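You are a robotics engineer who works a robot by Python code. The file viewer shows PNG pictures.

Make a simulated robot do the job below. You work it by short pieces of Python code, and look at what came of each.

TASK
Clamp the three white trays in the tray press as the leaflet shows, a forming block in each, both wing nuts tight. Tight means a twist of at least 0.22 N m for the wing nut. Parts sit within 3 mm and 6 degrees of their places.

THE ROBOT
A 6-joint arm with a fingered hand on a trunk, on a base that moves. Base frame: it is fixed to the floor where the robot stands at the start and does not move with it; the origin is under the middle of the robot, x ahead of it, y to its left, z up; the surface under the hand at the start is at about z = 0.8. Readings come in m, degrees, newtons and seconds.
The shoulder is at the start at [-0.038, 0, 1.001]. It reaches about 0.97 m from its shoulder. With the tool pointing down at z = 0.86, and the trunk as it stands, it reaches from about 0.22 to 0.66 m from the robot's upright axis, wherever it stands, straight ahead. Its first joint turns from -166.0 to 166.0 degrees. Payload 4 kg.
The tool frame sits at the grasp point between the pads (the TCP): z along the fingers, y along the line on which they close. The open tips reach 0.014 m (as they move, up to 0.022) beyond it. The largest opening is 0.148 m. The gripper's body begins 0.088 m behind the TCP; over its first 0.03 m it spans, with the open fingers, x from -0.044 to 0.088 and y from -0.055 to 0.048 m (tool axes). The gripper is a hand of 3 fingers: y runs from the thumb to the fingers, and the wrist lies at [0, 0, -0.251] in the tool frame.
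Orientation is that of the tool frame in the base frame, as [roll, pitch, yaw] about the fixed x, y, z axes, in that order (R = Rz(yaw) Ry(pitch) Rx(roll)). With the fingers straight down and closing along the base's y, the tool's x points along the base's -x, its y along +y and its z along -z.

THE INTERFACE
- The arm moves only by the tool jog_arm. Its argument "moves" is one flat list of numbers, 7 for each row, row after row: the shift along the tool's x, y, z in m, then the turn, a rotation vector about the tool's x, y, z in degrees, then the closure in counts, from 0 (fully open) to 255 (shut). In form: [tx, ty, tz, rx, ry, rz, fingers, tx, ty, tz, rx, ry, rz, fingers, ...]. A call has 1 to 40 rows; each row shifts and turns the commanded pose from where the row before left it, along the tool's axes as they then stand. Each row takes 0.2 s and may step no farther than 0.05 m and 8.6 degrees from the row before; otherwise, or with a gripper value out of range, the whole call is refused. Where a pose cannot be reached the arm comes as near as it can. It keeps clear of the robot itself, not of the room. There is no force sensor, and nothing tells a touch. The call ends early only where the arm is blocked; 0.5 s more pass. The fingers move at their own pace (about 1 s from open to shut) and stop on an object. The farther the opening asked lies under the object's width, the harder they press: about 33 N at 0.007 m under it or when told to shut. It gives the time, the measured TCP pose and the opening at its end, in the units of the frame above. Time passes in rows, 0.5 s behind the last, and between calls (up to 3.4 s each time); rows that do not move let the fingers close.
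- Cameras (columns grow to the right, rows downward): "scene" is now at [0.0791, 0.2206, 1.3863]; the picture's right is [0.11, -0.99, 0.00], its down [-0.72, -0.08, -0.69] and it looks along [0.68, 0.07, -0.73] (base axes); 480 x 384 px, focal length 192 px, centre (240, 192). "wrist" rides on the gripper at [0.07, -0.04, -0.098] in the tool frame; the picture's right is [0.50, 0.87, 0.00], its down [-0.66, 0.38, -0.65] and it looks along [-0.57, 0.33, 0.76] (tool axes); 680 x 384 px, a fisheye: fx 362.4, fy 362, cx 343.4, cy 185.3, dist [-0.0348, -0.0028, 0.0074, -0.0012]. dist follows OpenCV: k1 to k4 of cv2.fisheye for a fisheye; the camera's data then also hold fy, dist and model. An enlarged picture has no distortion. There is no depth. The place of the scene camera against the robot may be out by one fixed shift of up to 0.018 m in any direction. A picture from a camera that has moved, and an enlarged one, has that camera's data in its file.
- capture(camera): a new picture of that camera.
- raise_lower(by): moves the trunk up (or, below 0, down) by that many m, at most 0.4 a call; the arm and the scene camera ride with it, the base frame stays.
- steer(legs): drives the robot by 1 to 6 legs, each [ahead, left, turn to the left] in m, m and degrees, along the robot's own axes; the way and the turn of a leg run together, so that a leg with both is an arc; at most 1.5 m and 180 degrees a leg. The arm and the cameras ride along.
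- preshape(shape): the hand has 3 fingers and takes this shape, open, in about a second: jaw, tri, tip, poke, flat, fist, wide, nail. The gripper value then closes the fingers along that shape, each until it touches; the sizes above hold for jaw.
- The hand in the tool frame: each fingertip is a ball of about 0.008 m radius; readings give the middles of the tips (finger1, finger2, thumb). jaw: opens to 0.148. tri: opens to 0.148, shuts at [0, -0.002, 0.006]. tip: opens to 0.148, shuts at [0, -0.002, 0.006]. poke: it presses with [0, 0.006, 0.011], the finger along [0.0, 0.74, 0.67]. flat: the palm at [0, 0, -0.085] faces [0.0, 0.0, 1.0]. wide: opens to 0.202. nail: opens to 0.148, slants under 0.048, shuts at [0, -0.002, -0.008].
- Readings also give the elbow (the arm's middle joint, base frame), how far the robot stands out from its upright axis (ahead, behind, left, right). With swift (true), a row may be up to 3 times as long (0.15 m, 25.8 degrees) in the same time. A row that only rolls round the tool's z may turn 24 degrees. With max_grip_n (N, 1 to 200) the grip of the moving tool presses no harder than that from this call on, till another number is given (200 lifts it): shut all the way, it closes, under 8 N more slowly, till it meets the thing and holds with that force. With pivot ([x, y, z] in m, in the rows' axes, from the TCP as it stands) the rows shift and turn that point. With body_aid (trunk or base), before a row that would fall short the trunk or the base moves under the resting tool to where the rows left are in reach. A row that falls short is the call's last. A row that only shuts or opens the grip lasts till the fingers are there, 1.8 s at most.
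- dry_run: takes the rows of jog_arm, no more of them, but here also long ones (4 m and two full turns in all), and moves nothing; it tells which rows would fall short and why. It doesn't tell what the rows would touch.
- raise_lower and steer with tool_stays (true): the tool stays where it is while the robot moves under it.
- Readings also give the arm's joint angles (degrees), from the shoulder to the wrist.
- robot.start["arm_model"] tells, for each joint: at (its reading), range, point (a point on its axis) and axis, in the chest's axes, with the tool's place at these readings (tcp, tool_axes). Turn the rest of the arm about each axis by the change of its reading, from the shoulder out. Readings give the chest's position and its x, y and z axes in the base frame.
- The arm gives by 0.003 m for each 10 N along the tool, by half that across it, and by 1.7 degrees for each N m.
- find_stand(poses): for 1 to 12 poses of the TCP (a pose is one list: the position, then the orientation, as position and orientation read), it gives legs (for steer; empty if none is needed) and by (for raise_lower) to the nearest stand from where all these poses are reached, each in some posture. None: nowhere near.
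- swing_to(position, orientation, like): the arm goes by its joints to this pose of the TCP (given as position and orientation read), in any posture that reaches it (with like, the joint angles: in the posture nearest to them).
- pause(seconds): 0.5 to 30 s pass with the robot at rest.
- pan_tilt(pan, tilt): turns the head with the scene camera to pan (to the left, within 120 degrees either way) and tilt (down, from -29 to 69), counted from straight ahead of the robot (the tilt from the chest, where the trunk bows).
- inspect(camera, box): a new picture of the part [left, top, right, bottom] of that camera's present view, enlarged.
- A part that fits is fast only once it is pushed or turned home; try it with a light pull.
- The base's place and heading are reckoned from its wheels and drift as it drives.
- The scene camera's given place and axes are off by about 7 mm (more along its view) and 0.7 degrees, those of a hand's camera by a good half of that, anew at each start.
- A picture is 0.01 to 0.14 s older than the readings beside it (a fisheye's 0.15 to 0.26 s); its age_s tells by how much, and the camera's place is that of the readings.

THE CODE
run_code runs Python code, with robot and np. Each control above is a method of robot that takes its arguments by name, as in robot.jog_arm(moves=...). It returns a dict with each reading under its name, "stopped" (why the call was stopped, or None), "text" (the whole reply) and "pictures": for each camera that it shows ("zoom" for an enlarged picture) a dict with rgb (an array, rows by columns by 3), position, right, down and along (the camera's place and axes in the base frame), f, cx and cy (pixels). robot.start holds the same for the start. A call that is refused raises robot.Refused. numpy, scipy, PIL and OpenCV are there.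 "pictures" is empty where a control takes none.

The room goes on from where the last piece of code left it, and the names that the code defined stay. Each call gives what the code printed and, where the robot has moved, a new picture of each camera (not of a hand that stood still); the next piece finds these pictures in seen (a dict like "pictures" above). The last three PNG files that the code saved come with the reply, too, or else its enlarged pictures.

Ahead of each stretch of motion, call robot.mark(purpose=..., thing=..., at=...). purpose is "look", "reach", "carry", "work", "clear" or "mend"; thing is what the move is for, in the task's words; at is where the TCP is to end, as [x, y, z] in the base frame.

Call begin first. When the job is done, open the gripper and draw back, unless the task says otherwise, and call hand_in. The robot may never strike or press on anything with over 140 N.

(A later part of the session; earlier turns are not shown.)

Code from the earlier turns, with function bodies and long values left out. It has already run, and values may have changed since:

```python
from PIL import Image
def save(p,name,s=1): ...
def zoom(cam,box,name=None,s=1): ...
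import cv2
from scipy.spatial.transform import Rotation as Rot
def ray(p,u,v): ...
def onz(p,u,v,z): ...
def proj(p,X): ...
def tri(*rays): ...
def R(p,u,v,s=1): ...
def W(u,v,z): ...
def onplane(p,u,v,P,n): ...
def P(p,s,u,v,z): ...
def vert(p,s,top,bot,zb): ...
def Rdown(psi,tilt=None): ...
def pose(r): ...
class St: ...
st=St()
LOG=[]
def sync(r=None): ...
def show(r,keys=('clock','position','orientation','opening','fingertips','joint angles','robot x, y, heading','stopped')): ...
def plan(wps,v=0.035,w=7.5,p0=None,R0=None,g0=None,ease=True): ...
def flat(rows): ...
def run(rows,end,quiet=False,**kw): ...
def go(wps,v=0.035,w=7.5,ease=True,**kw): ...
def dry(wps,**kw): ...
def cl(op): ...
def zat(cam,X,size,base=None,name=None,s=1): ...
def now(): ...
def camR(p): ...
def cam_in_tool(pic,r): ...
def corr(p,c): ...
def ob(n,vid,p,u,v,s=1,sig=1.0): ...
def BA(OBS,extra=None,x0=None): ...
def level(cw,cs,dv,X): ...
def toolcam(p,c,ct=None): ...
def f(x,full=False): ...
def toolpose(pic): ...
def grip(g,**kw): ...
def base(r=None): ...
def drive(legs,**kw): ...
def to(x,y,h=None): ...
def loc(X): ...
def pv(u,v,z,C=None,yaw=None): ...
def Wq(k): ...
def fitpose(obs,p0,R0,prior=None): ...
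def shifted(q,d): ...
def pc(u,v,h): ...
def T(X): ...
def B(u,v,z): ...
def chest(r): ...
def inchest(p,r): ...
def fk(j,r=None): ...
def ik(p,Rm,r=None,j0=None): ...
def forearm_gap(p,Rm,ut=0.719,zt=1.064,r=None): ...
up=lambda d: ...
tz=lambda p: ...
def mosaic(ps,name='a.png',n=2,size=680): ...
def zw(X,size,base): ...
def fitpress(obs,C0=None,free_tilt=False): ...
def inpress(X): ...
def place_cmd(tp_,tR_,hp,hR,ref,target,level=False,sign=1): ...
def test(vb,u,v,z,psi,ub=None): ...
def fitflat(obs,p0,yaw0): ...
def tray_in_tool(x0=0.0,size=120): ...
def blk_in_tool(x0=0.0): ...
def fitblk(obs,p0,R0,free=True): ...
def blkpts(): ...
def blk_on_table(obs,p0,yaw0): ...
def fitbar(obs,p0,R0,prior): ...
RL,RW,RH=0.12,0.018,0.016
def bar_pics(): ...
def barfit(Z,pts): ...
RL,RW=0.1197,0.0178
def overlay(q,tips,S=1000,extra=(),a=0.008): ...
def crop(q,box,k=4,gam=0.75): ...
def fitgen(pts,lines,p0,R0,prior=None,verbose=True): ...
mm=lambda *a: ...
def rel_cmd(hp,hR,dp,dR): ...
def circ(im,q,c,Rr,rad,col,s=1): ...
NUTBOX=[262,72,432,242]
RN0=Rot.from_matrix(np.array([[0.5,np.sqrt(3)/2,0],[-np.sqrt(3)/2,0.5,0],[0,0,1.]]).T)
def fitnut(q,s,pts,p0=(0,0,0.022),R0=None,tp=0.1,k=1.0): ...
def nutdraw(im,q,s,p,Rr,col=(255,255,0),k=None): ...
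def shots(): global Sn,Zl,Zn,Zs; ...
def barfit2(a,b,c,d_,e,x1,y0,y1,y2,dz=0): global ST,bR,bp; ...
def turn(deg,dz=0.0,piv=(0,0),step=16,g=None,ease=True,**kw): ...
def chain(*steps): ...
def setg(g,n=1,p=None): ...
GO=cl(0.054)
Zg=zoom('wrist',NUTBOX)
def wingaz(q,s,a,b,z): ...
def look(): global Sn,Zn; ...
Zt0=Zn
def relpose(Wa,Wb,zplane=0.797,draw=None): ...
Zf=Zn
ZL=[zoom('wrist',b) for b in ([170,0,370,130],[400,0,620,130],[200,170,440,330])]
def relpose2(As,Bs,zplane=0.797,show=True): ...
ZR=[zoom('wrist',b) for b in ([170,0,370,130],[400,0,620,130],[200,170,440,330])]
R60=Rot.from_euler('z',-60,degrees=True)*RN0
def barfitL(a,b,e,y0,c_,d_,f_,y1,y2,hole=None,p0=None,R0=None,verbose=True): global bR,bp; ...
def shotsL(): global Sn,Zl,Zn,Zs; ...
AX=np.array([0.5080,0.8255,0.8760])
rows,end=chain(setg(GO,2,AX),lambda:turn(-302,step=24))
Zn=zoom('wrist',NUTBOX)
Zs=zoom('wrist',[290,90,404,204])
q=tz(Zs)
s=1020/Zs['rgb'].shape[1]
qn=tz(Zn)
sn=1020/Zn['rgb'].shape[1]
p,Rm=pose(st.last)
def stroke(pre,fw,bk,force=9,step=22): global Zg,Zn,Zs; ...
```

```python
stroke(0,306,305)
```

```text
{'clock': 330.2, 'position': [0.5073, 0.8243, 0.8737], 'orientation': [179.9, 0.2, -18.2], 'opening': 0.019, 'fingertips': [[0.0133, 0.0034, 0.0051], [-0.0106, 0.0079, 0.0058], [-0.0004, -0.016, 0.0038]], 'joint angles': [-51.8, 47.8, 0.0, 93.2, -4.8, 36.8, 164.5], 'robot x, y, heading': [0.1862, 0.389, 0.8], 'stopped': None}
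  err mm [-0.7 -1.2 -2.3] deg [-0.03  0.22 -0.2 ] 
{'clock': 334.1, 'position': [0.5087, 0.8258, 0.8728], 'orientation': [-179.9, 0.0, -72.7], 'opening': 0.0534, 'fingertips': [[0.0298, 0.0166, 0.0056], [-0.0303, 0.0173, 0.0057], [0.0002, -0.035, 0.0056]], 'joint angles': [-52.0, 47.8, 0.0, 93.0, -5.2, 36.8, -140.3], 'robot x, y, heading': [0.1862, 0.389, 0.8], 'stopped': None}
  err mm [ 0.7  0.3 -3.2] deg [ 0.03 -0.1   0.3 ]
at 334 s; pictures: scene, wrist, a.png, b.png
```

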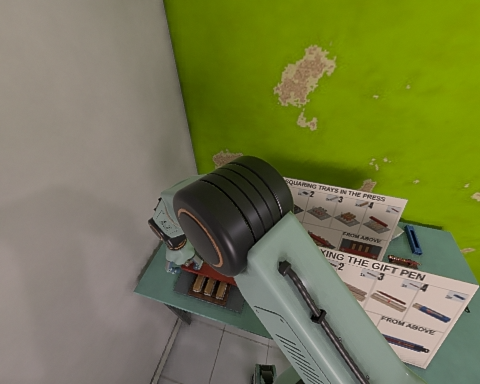

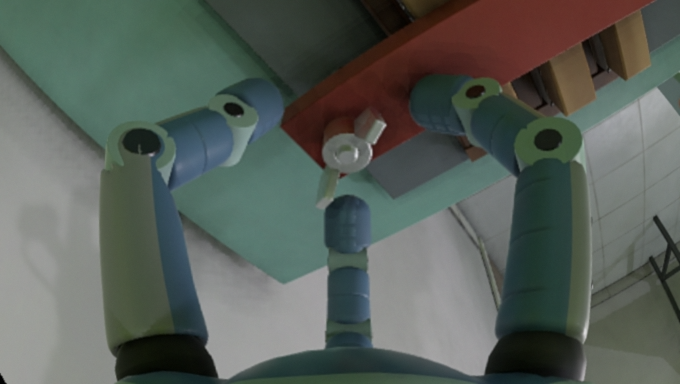

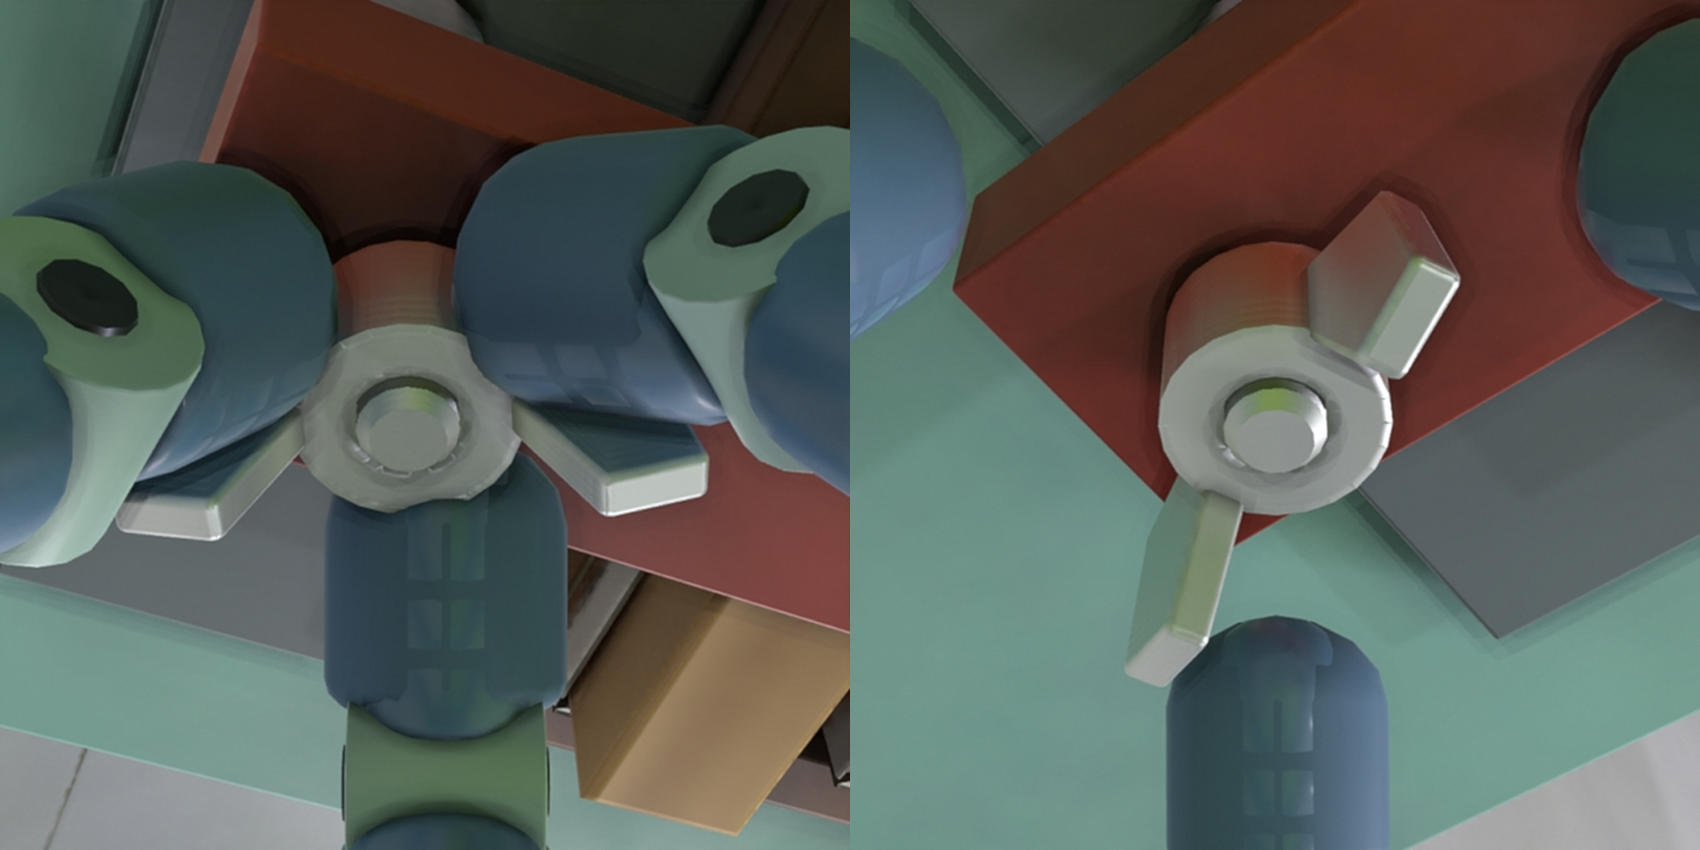

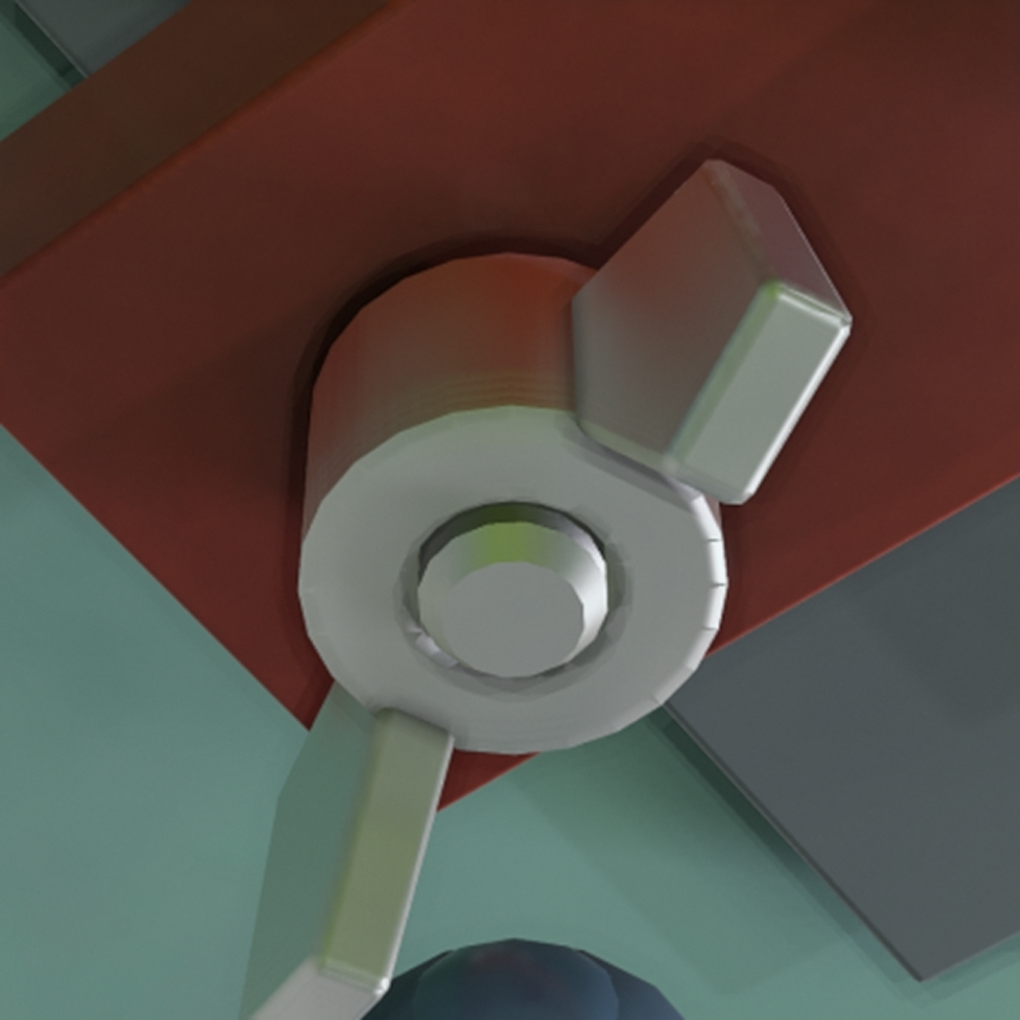

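```python
qg=tz(Zg);qn=tz(Zn);s=850/Zn['rgb'].shape[1]
# stud flat top: Zg (407,440), Zn (425,440); hub top centre Zg (409,416), Zn (425,419); bar corner Zg (259,41), Zn (105,290)
for zt in (0.0045,):
    for zb in (0.020,0.021,0.022,0.023,0.024,0.025):
        a=P(qg,s,259,41,zb)-P(qg,s,407,440,zt); b=P(qn,s,105,290,zb)-P(qn,s,425,440,zt)
        print(zb,(a*1e3).round(1),(b*1e3).round(1),np.hypot(*a[:2]).round(4),np.hypot(*b[:2]).round(4),(np.degrees(np.arctan2(b[1],b[0])-np.arctan2(a[1],a[0]))%360).round(1))
q=tz(Zs);s2=1020/Zs['rgb'].shape[1]
for z in (0.005,0.006,0.007): print(z,P(q,s2,513,584,z)*1e3, np.linalg.norm(P(q,s2,300,584,z)-P(q,s2,727,584,z))*1e3)
print(RL,RW,RH)
print(wingaz(qn,s,(562,318),(352,565),-0.004))
```

```text
0.02 [ 16.1 -21.7  15.5] [ -9.6 -24.3  15.5] 0.027 0.0261 301.7
0.021 [ 15.7 -21.5  16.5] [-10.2 -24.1  16.5] 0.0266 0.0262 300.9
0.022 [ 15.3 -21.4  17.5] [-10.9 -24.   17.5] 0.0263 0.0263 300.0
0.023 [ 14.9 -21.2  18.5] [-11.5 -23.9  18.5] 0.0259 0.0265 299.3
0.024 [ 14.4 -21.1  19.5] [-12.1 -23.7  19.5] 0.0256 0.0266 298.5
0.025 [ 14.  -20.9  20.5] [-12.8 -23.6  20.5] 0.0252 0.0268 297.8
0.005 [ 0.8087 -0.4938  5.    ] 17.60520765924097
0.006 [ 0.1905 -0.1185  6.    ] 17.772846897137782
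0.007 [-0.4277  0.2567  7.    ] 17.940486135034607
0.1197 0.0178 0.016
3.8956789451689016
at 334 s; pictures: none, as the robot has not moved
```

```python
stroke(0,305,304)
```

```text
{'clock': 339.0, 'position': [0.5108, 0.8248, 0.8728], 'orientation': [-179.8, -0.3, -18.4], 'opening': 0.0157, 'fingertips': [[0.0115, 0.0048, 0.0051], [-0.0142, 0.0095, 0.0037], [-0.0003, -0.014, 0.006]], 'joint angles': [-51.9, 47.7, 0.0, 93.4, -5.6, 36.4, 165.6], 'robot x, y, heading': [0.1862, 0.389, 0.8], 'stopped': None}
  err mm [ 2.8 -0.7 -3.2] deg [ 0.1  -0.35 -0.4 ] 
{'clock': 342.9, 'position': [0.5088, 0.8262, 0.8737], 'orientation': [-179.9, 0.0, -73.7], 'opening': 0.0553, 'fingertips': [[0.0294, 0.017, 0.0056], [-0.0312, 0.0179, 0.0042], [0.0002, -0.0349, 0.005]], 'joint angles': [-52.0, 47.8, 0.0, 93.0, -5.2, 36.8, -139.3], 'robot x, y, heading': [0.1862, 0.389, 0.8], 'stopped': None}
  err mm [ 0.8  0.7 -2.3] deg [ 0.03 -0.1   0.3 ]
at 343 s; pictures: scene, wrist, a.png, b.png
```

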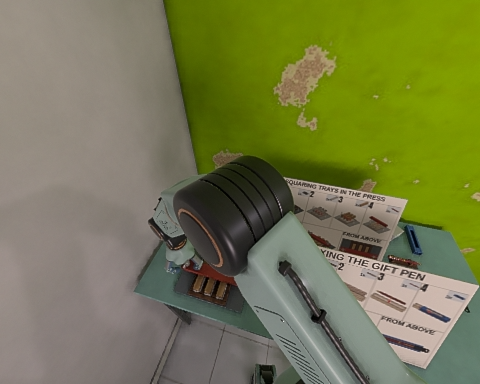

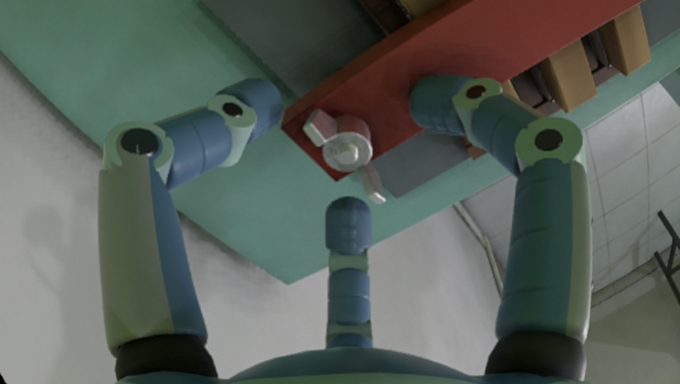

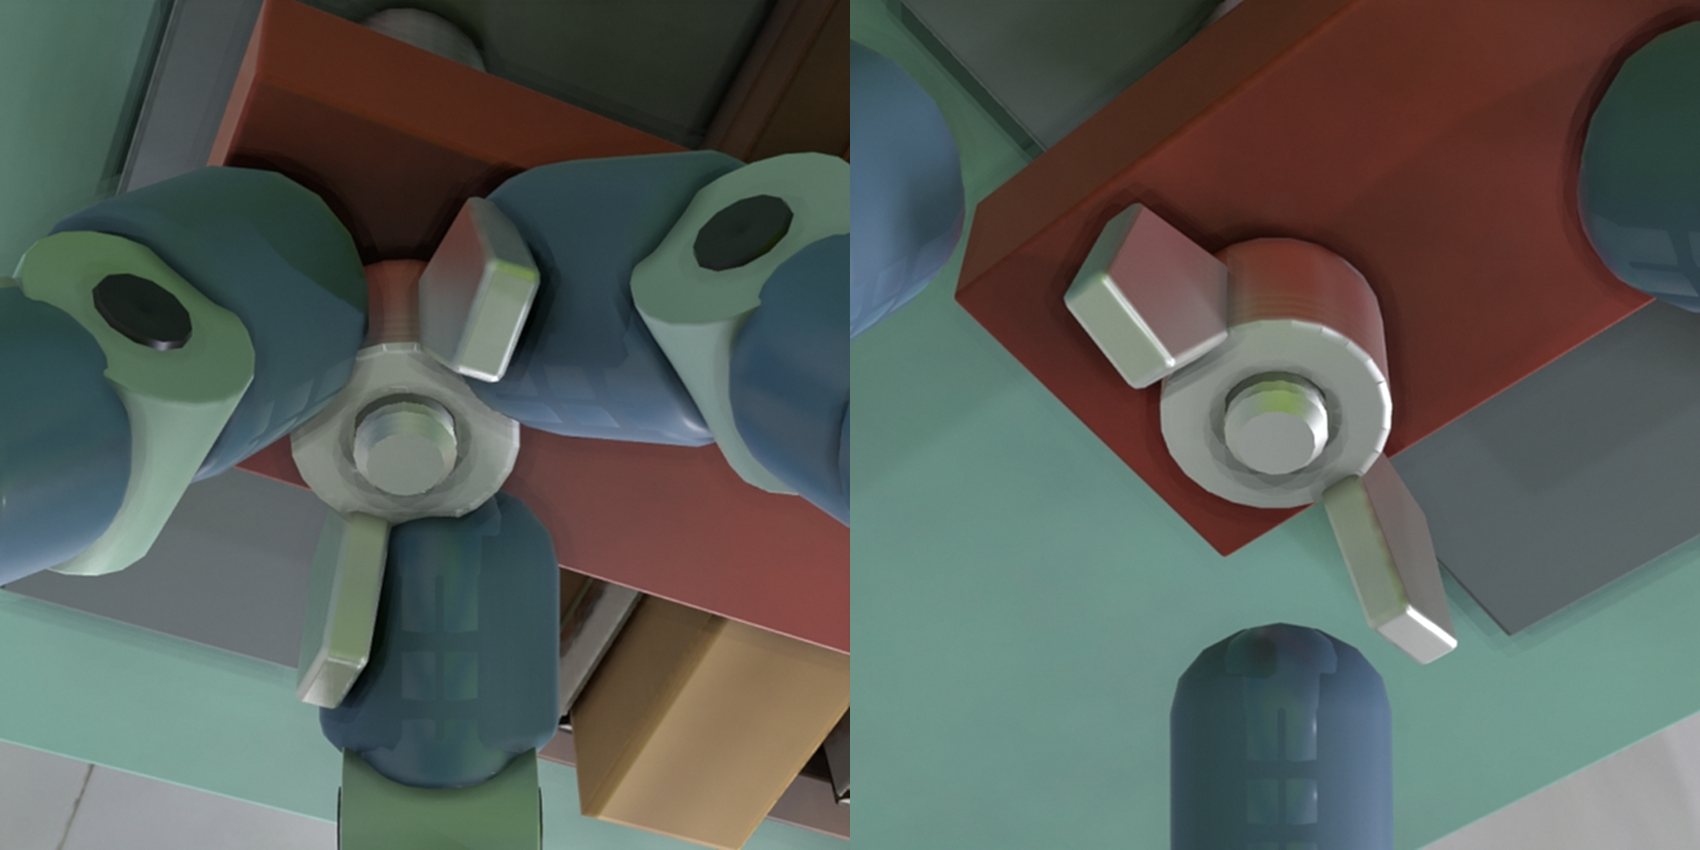

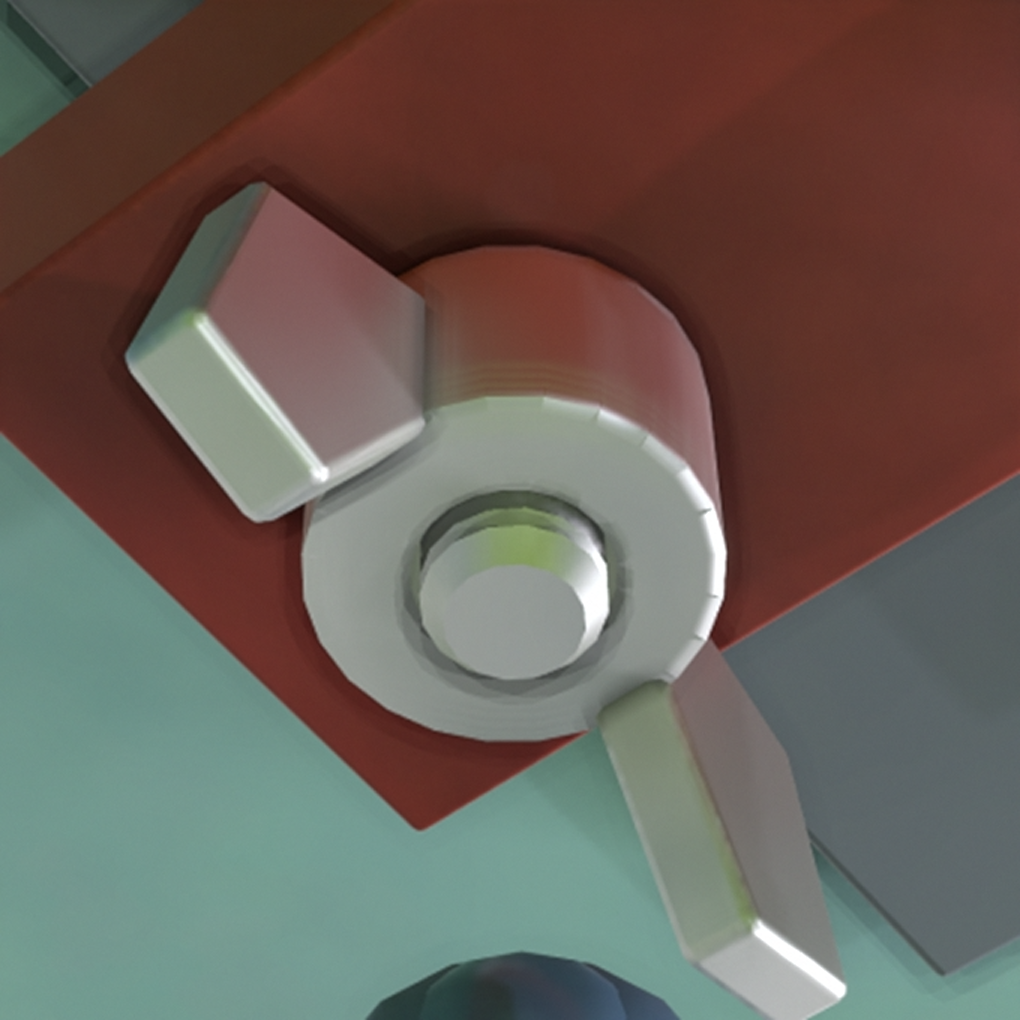

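```python
qn=tz(Zn);s=850/Zn['rgb'].shape[1]
az=wingaz(qn,s,(270,330),(520,552),-0.003);print(az)
pre=az-120
j7=st.last['joint angles'][6]
stroke(pre,166-(j7+pre),0)
ft=np.array(st.last['fingertips'])*1e3
print('tips r',np.hypot(ft[:,0],ft[:,1]).round(1),'lateral',[round(float(f@[-np.sin(a),np.cos(a),0]),1) for f,a in zip(ft,np.radians([30,150,270]))])
```

```text
108.146864946024
{'clock': 348.4, 'position': [0.5049, 0.8275, 0.8732], 'orientation': [-179.7, 0.0, -19.1], 'opening': 0.0192, 'fingertips': [[0.0169, 0.0072, 0.0041], [-0.0108, 0.0052, 0.0026], [0.0007, -0.0134, 0.0054]], 'joint angles': [-52.2, 47.6, 0.0, 93.5, -4.9, 36.3, 166.2], 'robot x, y, heading': [0.1862, 0.3891, 0.9], 'stopped': None}
  err mm [-3.1  2.  -2.8] deg [ 0.28 -0.1   0.2 ] 
tips r [18.4 12.  13.4] lateral [-2.2, 0.9, 0.7]
at 348 s; pictures: scene, wrist, a.png, b.png
```

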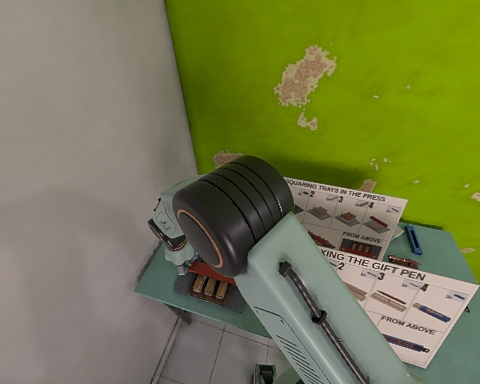

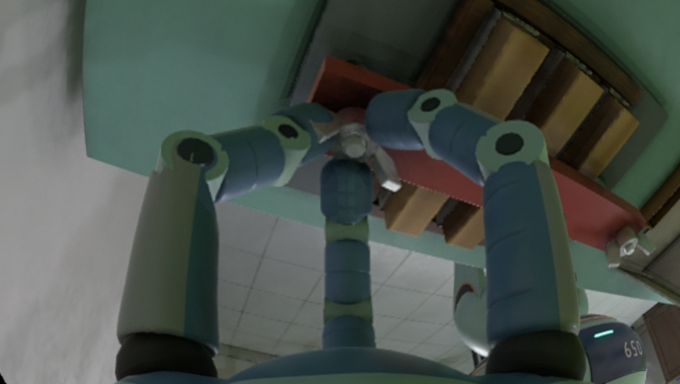

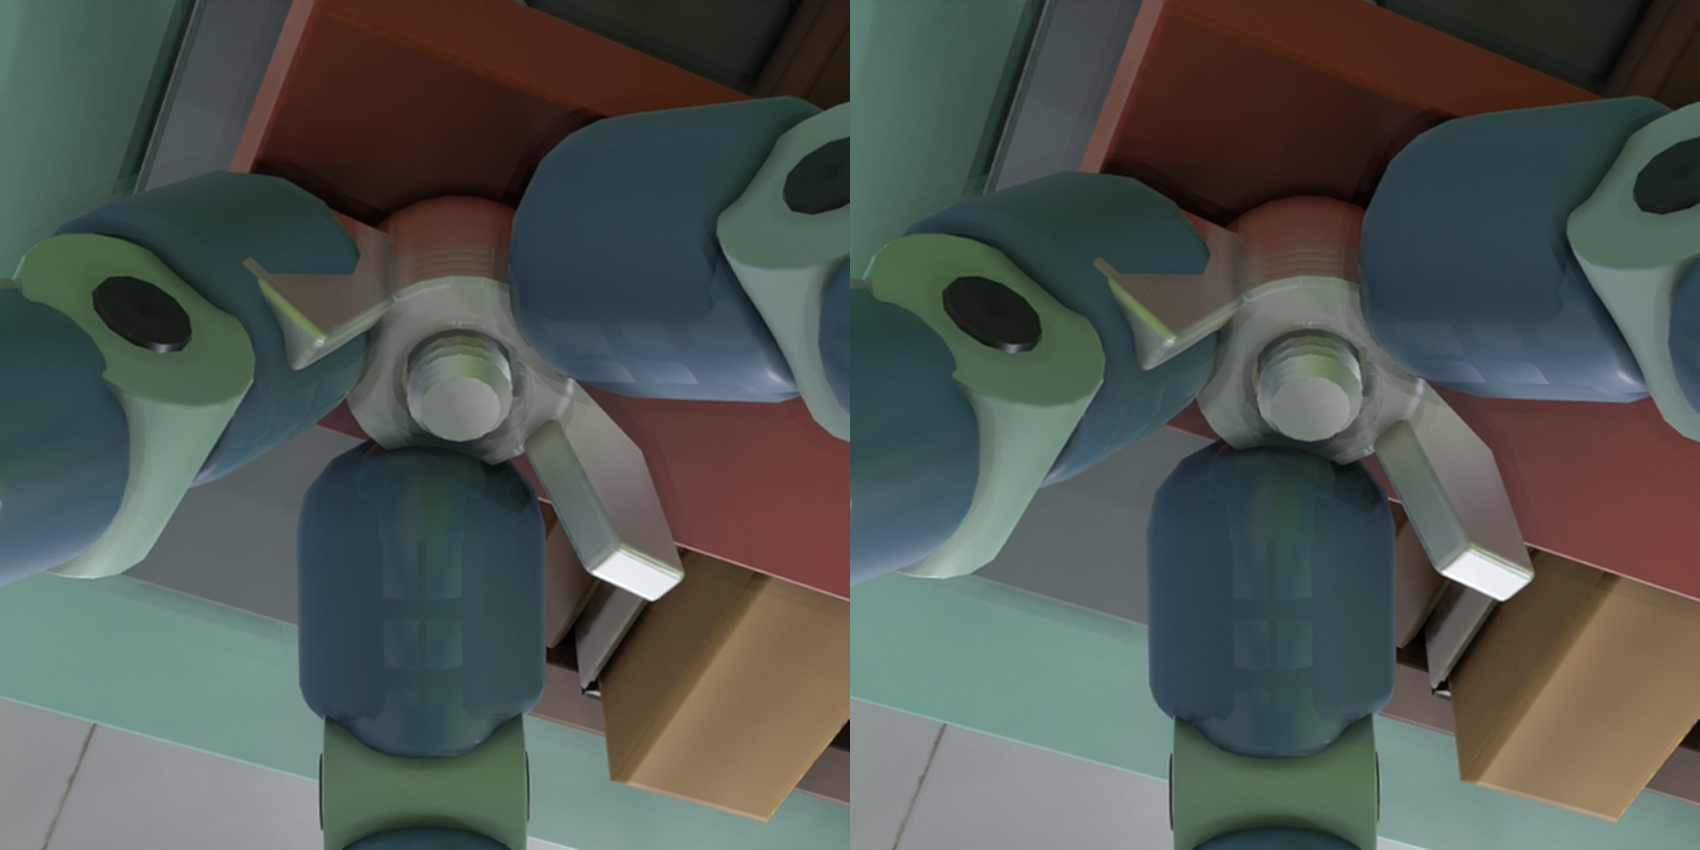

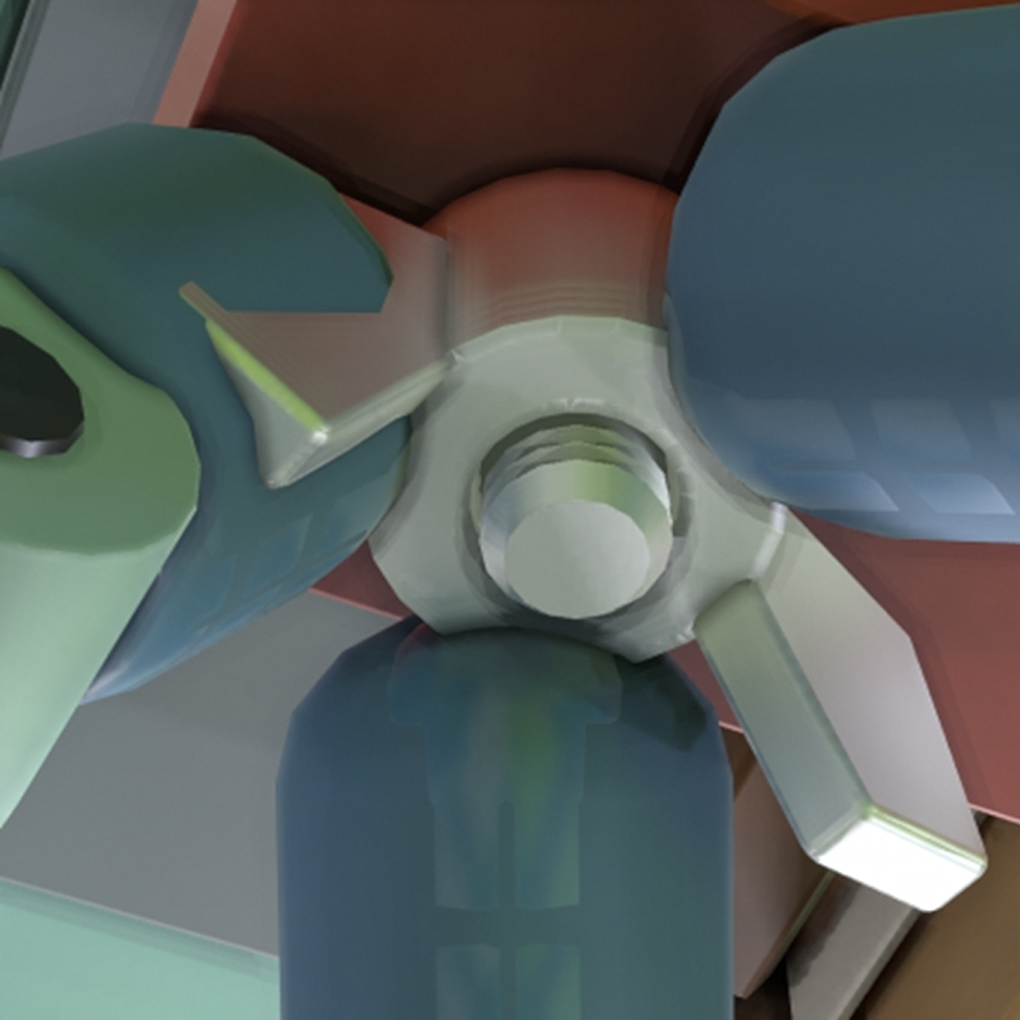

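```python
qn=tz(Zn);s=850/Zn['rgb'].shape[1]
az=wingaz(qn,s,(278,322),(575,500),-0.002);print(az)
mosaic([Zt0,Zf,ZL,ZR],'a.png',size=800)
for l in LOG[-32:]: print(l['clock'],l['position'],l['orientation'],l['opening'],l['joint angles'][6])
```

```text
96.3618022084143
Traceback (most recent call last):
  File "code186", line 3, in <module>
    mosaic([Zt0,Zf,ZL,ZR],'a.png',size=800)
    ~~~~~~^^^^^^^^^^^^^^^^^^^^^^^^^^^^^^^^^
  File "code48", line 6, in mosaic
    ims=[cv2.resize(p['rgb'].astype(np.uint8),(size,int(size*p['rgb'].shape[0]/p['rgb'].shape[1])),interpolation=cv2.INTER_CUBIC) for p in ps]
                    ~^^^^^^^
TypeError: list indices must be integers or slices, not str
at 348 s; pictures: none, as the robot has not moved
```

```python
L=[]
for n_ in ['Zt0','Zf','ZL','ZR']:
    o_=globals()[n_]; print(n_,type(o_),len(o_))
    L+= o_ if isinstance(o_,list) else [o_]
print(len(L))
mosaic([Zt0 if isinstance(Zt0,dict) else Zt0[0],Zf if isinstance(Zf,dict) else Zf[0]],'a.png',size=850)
for l in LOG[-36:]: print(l['clock'],l['position'],l['orientation'],l['opening'],l['joint angles'][6])
```

```text
Zt0 <class 'dict'> 9
Zf <class 'dict'> 9
ZL <class 'list'> 3
ZR <class 'list'> 3
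8
253.6 [0.4817, 0.629, 0.8761] [-179.9, 0.0, -16.8] 0.0115 163.6
257.2 [0.4807, 0.6304, 0.8755] [-180.0, 0.0, -70.6] 0.0552 -142.5
261.1 [0.4806, 0.6295, 0.8737] [-179.7, 0.3, 95.1] 0.0209 51.8
262.3 [0.4801, 0.6293, 0.874] [-179.9, 0.2, 50.0] 0.02 96.7
263.5 [0.4796, 0.6303, 0.8762] [179.8, 0.2, 13.9] 0.02 133.2
264.6 [0.4795, 0.6307, 0.8762] [179.8, -0.1, -21.1] 0.0197 168.4
267.9 [0.4795, 0.6302, 0.8773] [179.8, 0.1, -137.3] 0.0541 -75.9
270.2 [0.4808, 0.6318, 0.8763] [179.7, 0.2, 177.3] 0.0197 -30.0
271.2 [0.4813, 0.6321, 0.8766] [179.9, 0.1, 157.4] 0.019 -10.2
272.4 [0.4808, 0.6303, 0.878] [179.8, -0.1, 127.8] 0.0186 19.2
273.9 [0.4811, 0.6294, 0.8759] [179.9, 0.3, 157.4] 0.0418 -10.1
276.0 [0.4803, 0.6299, 0.8738] [-179.8, 0.1, 122.8] 0.0182 24.2
277.1 [0.4823, 0.6309, 0.8753] [-179.6, 0.2, 104.8] 0.0187 41.9
278.4 [0.4828, 0.6304, 0.8753] [-179.8, 0.4, 80.4] 0.0194 66.5
279.9 [0.4798, 0.6288, 0.876] [-179.9, 0.2, 79.6] 0.0532 67.5
281.1 [0.4804, 0.6301, 0.9259] [-179.9, 0.2, 79.6] 0.0531 67.0
286.8 [0.8319, 0.108, 0.8717] [-180.0, -0.1, 66.0] 0.0468 16.7
288.6 [0.8333, 0.1001, 0.8187] [180.0, -0.1, 63.7] 0.0449 18.4
289.2 [0.8334, 0.099, 0.8158] [180.0, -0.1, 63.7] 0.0449 18.3
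289.9 [0.8331, 0.0995, 0.8159] [180.0, -0.1, 63.7] 0.0279 18.3
292.6 [0.833, 0.0985, 0.8561] [179.9, -0.1, 63.7] 0.0138 18.2
296.9 [0.5762, 0.3394, 1.1401] [-179.9, 0.0, 165.4] 0.0145 -54.5
299.5 [0.6022, 0.5388, 1.1404] [-179.9, -0.1, 165.6] 0.0145 -54.5
303.9 [0.5111, 0.8209, 0.9028] [-179.9, 0.0, -51.0] 0.0138 -162.8
305.2 [0.5099, 0.824, 0.8896] [-179.8, 0.0, -51.1] 0.0138 -162.4
306.5 [0.5074, 0.824, 0.8839] [-179.8, 0.0, -51.1] 0.0137 -162.1
307.4 [0.5085, 0.8232, 0.8775] [-179.7, -0.1, -50.9] 0.0137 -162.1
311.7 [0.5114, 0.8246, 0.8764] [-179.8, -0.3, -12.9] 0.0132 159.7
316.1 [0.5094, 0.8246, 0.8754] [179.8, 0.0, -70.9] 0.0549 -142.4
321.3 [0.5103, 0.8263, 0.8746] [-179.8, 0.1, -17.3] 0.0164 164.0
325.1 [0.5089, 0.8248, 0.8756] [179.8, 0.0, -71.8] 0.055 -141.6
330.2 [0.5073, 0.8243, 0.8737] [179.9, 0.2, -18.2] 0.019 164.5
334.1 [0.5087, 0.8258, 0.8728] [-179.9, 0.0, -72.7] 0.0534 -140.3
339.0 [0.5108, 0.8248, 0.8728] [-179.8, -0.3, -18.4] 0.0157 165.6
342.9 [0.5088, 0.8262, 0.8737] [-179.9, 0.0, -73.7] 0.0553 -139.3
348.4 [0.5049, 0.8275, 0.8732] [-179.7, 0.0, -19.1] 0.0192 166.2
at 348 s; pictures: a.png
```

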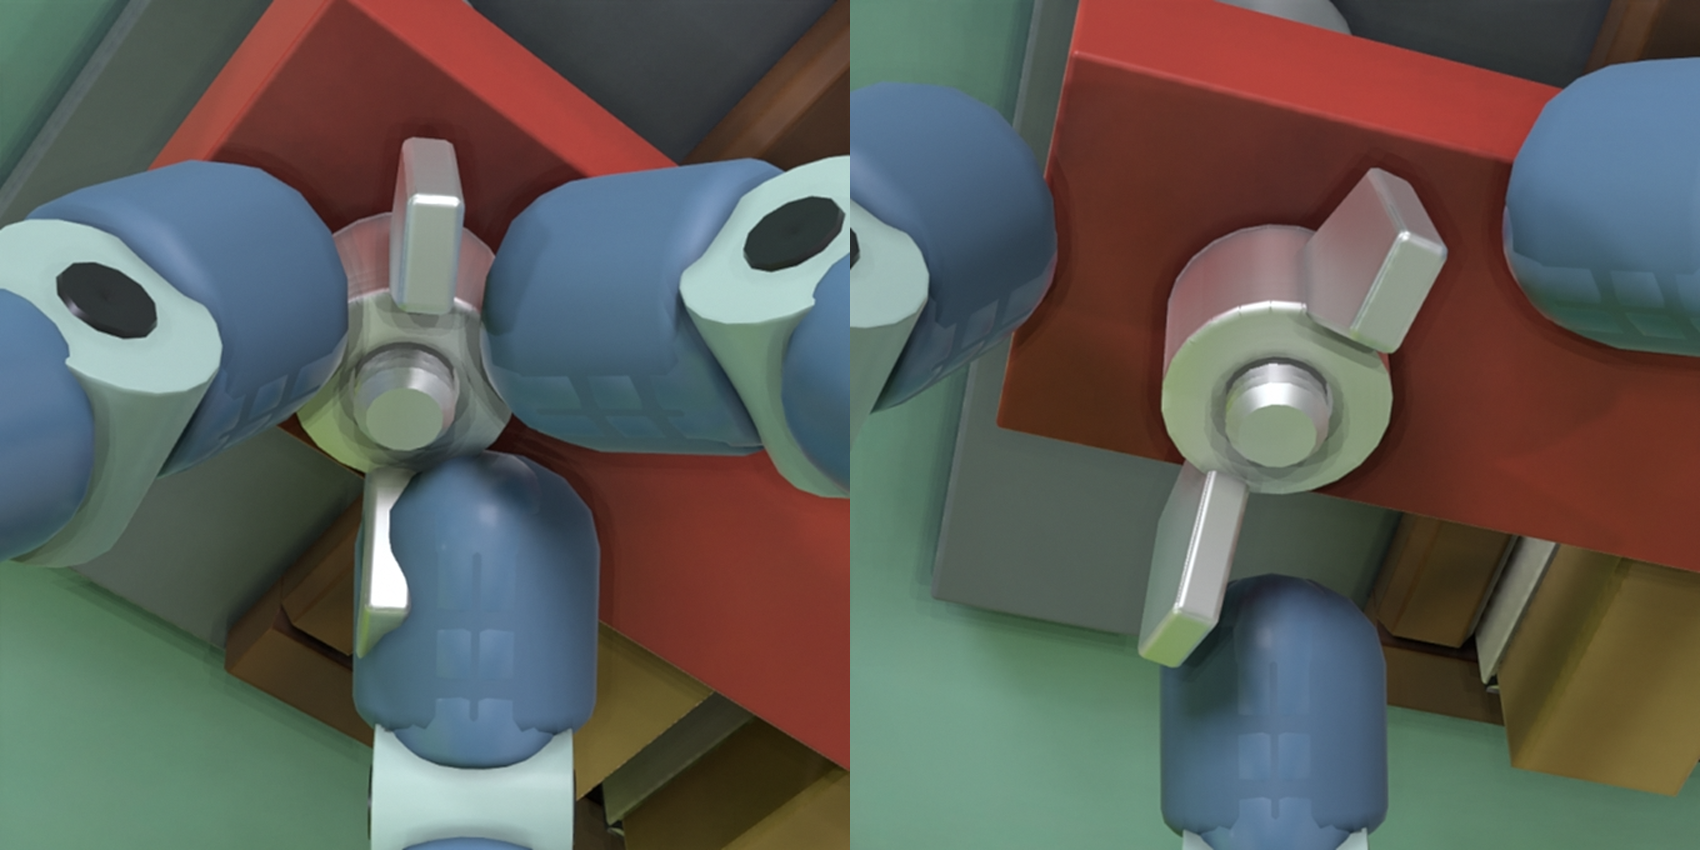

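```python
AX2=AX+up(-0.0008)
robot.mark(purpose='reach',thing='wing nut',at=[float(x) for x in AX2])
rows,end=chain(setg(GO,3,AX2),lambda:turn(-264,step=24))
r=run(rows,end)
Zn=zoom('wrist',NUTBOX);Zs=zoom('wrist',[290,90,404,204]);mosaic([Zn],'a.png',n=1,size=1020);mosaic([Zs],'b.png',n=1,size=1020)
Zn_open0=Zn; r_open0=r
```

```text
{'clock': 352.5, 'position': [0.5079, 0.8255, 0.8758], 'orientation': [-179.9, -0.1, -115.5], 'opening': 0.055, 'fingertips': [[0.0298, 0.0167, 0.0054], [-0.0296, 0.0179, 0.0059], [0.0, -0.0352, 0.0062]], 'joint angles': [-52.0, 47.9, 0.0, 93.0, -5.2, 36.9, -97.6], 'robot x, y, heading': [0.1862, 0.389, 0.8], 'stopped': None}
  err mm [-0.1  0.   0.6] deg [-0.13 -0.05 -0.2 ]
at 353 s; pictures: scene, wrist, a.png, b.png
```

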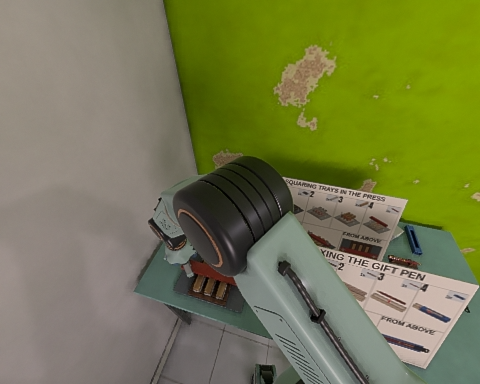

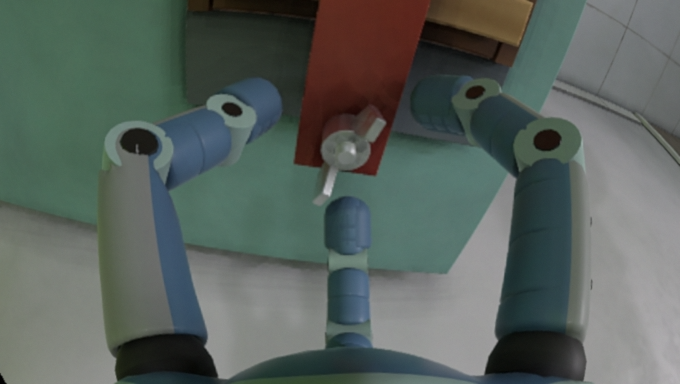

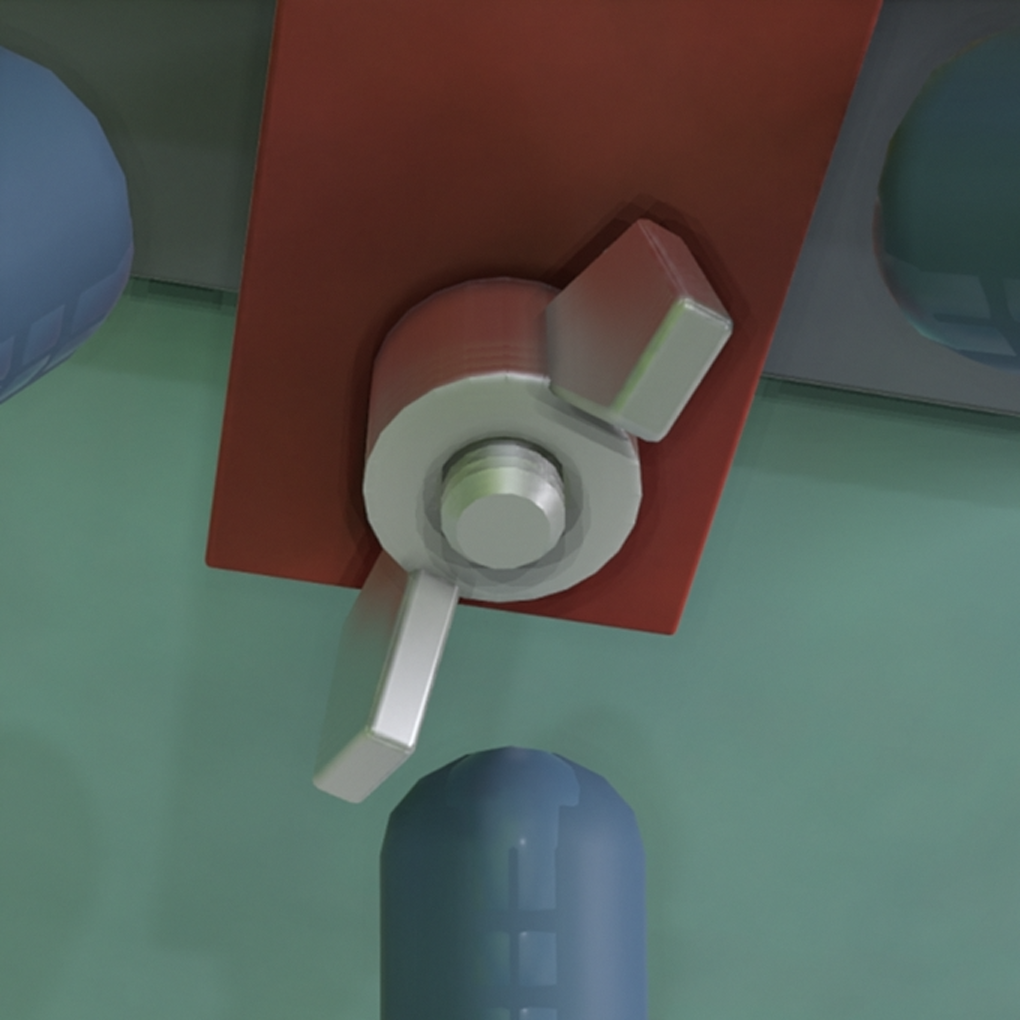

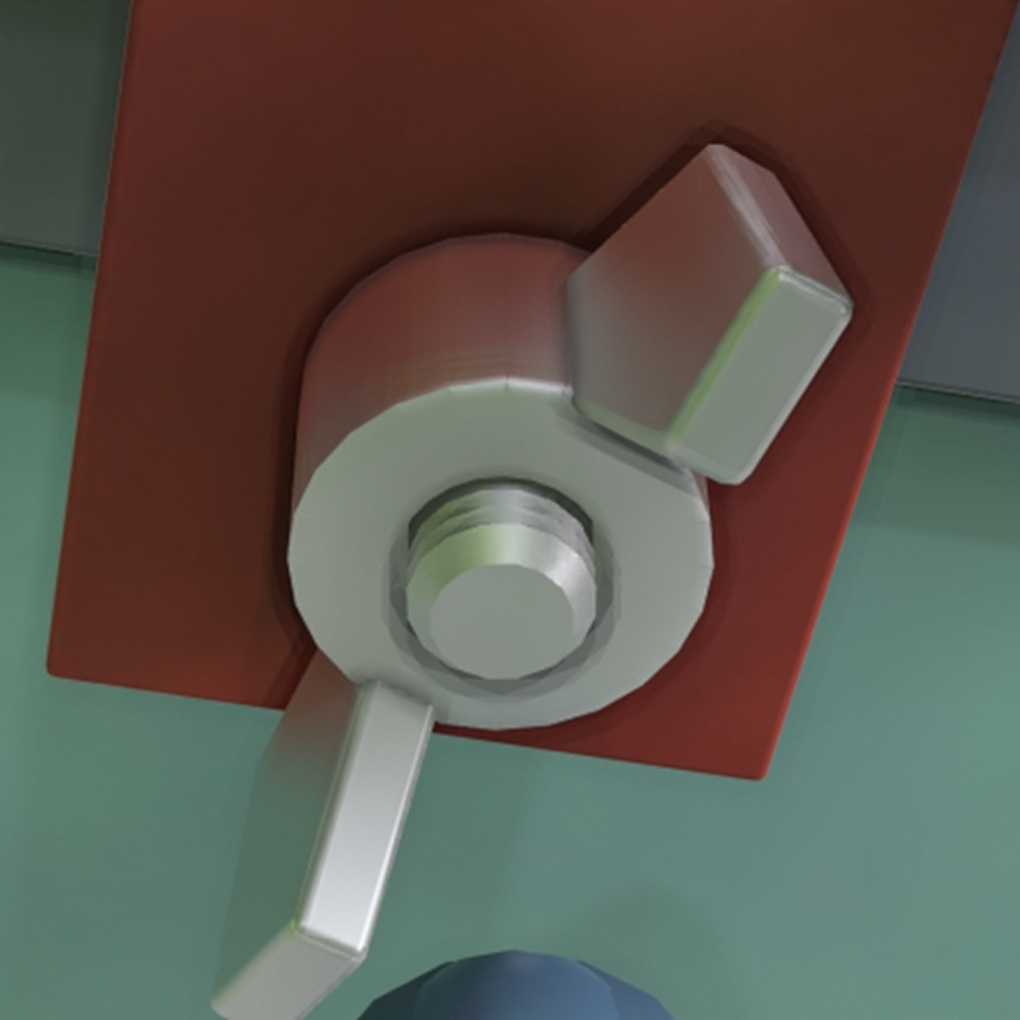

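```python
qn=tz(Zn);s=1020/Zn['rgb'].shape[1]
az0=wingaz(qn,s,(672,368),(412,662),-0.002);print(az0)
psi0=st.last['orientation'][2]
robot.mark(purpose='work',thing='wing nut',at=[float(x) for x in st.p])
rows,end=chain(setg(cl(0.010),1),lambda:turn(90,step=15))
r=run(rows,end,max_grip_n=24)
look()
```

```text
5.21665611152101
{'clock': 355.4, 'position': [0.5091, 0.8271, 0.8749], 'orientation': [180.0, 0.2, 155.6], 'opening': 0.0241, 'fingertips': [[0.0066, 0.0087, -0.0005], [-0.0058, 0.0097, 0.0014], [0.0, -0.0159, 0.0044]], 'joint angles': [-52.1, 47.9, 0.0, 92.7, -5.2, 37.1, -8.5], 'robot x, y, heading': [0.1863, 0.3891, 0.8], 'stopped': None}
  err mm [ 1.1  1.6 -0.3] deg [-0.08 -0.18  0.9 ] 
tips r [10.9 11.3 15.9] lateral [4.2, -5.5, 0.0] j7 -8.5
at 355 s; pictures: scene, wrist, a.png, b.png
```

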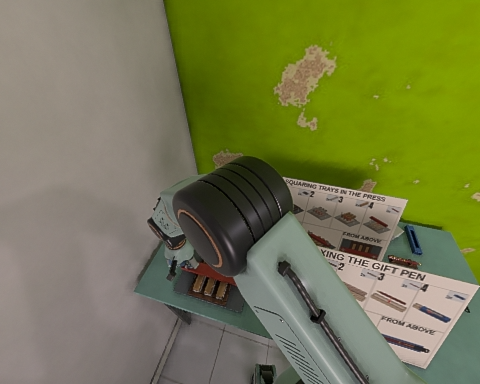

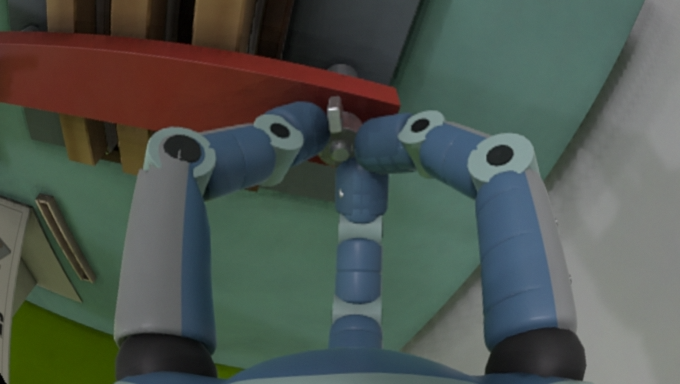

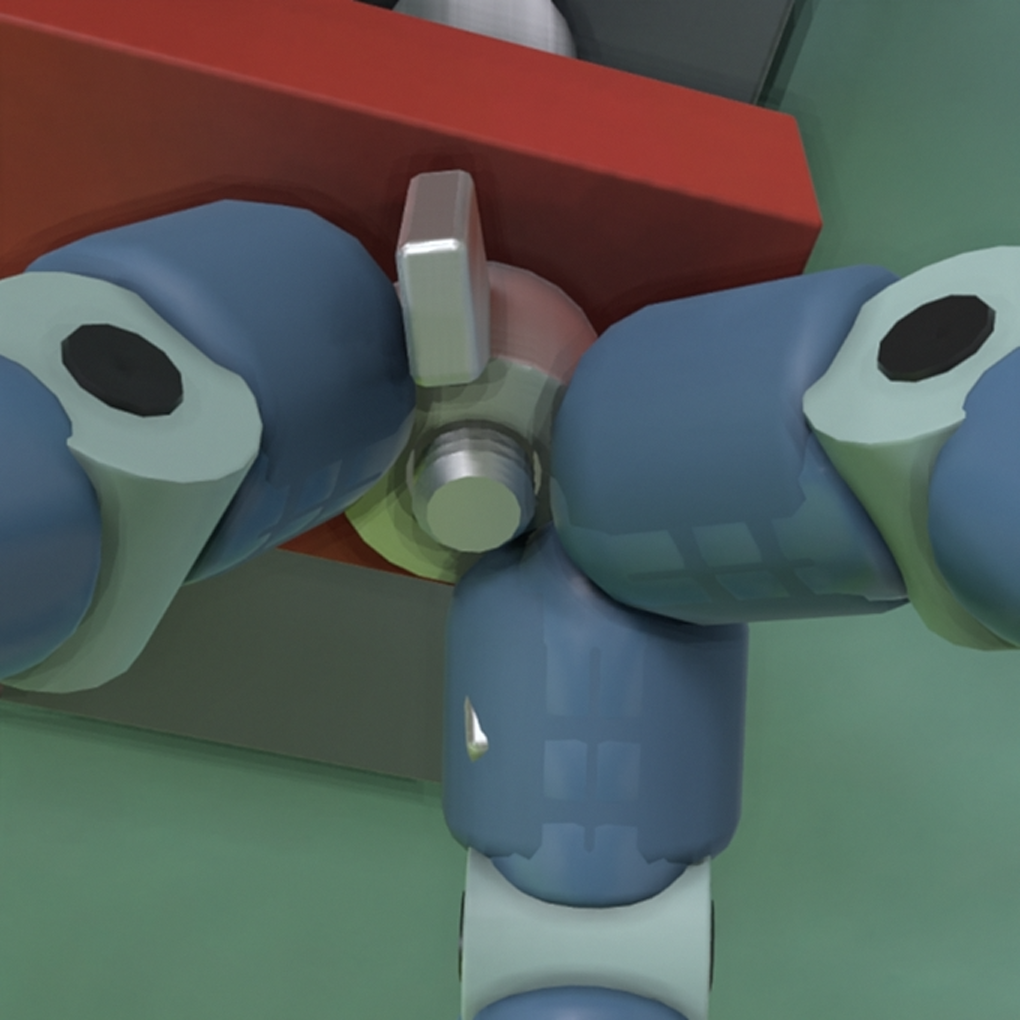

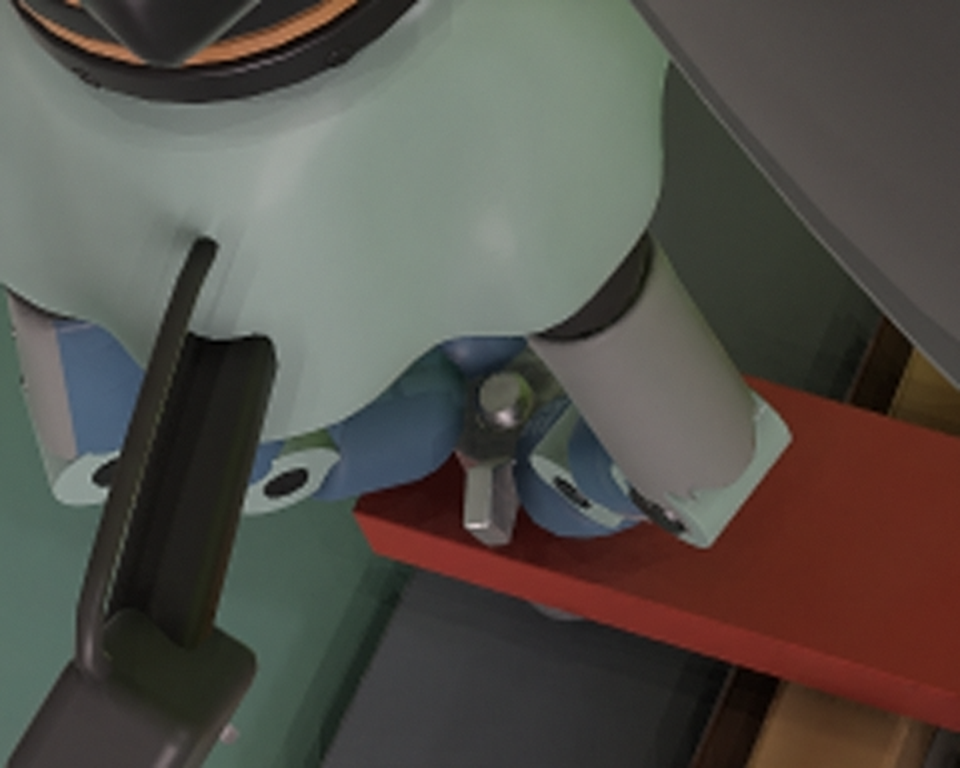

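```python
qn=tz(Zn);s=1020/Zn['rgb'].shape[1]
print(wingaz(qn,s,(442,312),(490,690),-0.002))
Zload=Zn; rload=st.last
Wl2=robot.capture(camera='wrist')['pictures']['wrist']
Image.fromarray(cv2.resize(Wl2['rgb'].astype(np.uint8),None,fx=2,fy=2,interpolation=cv2.INTER_CUBIC)).save('a.png')
```

```text
144.65438228182546
at 355 s; pictures: a.png
```

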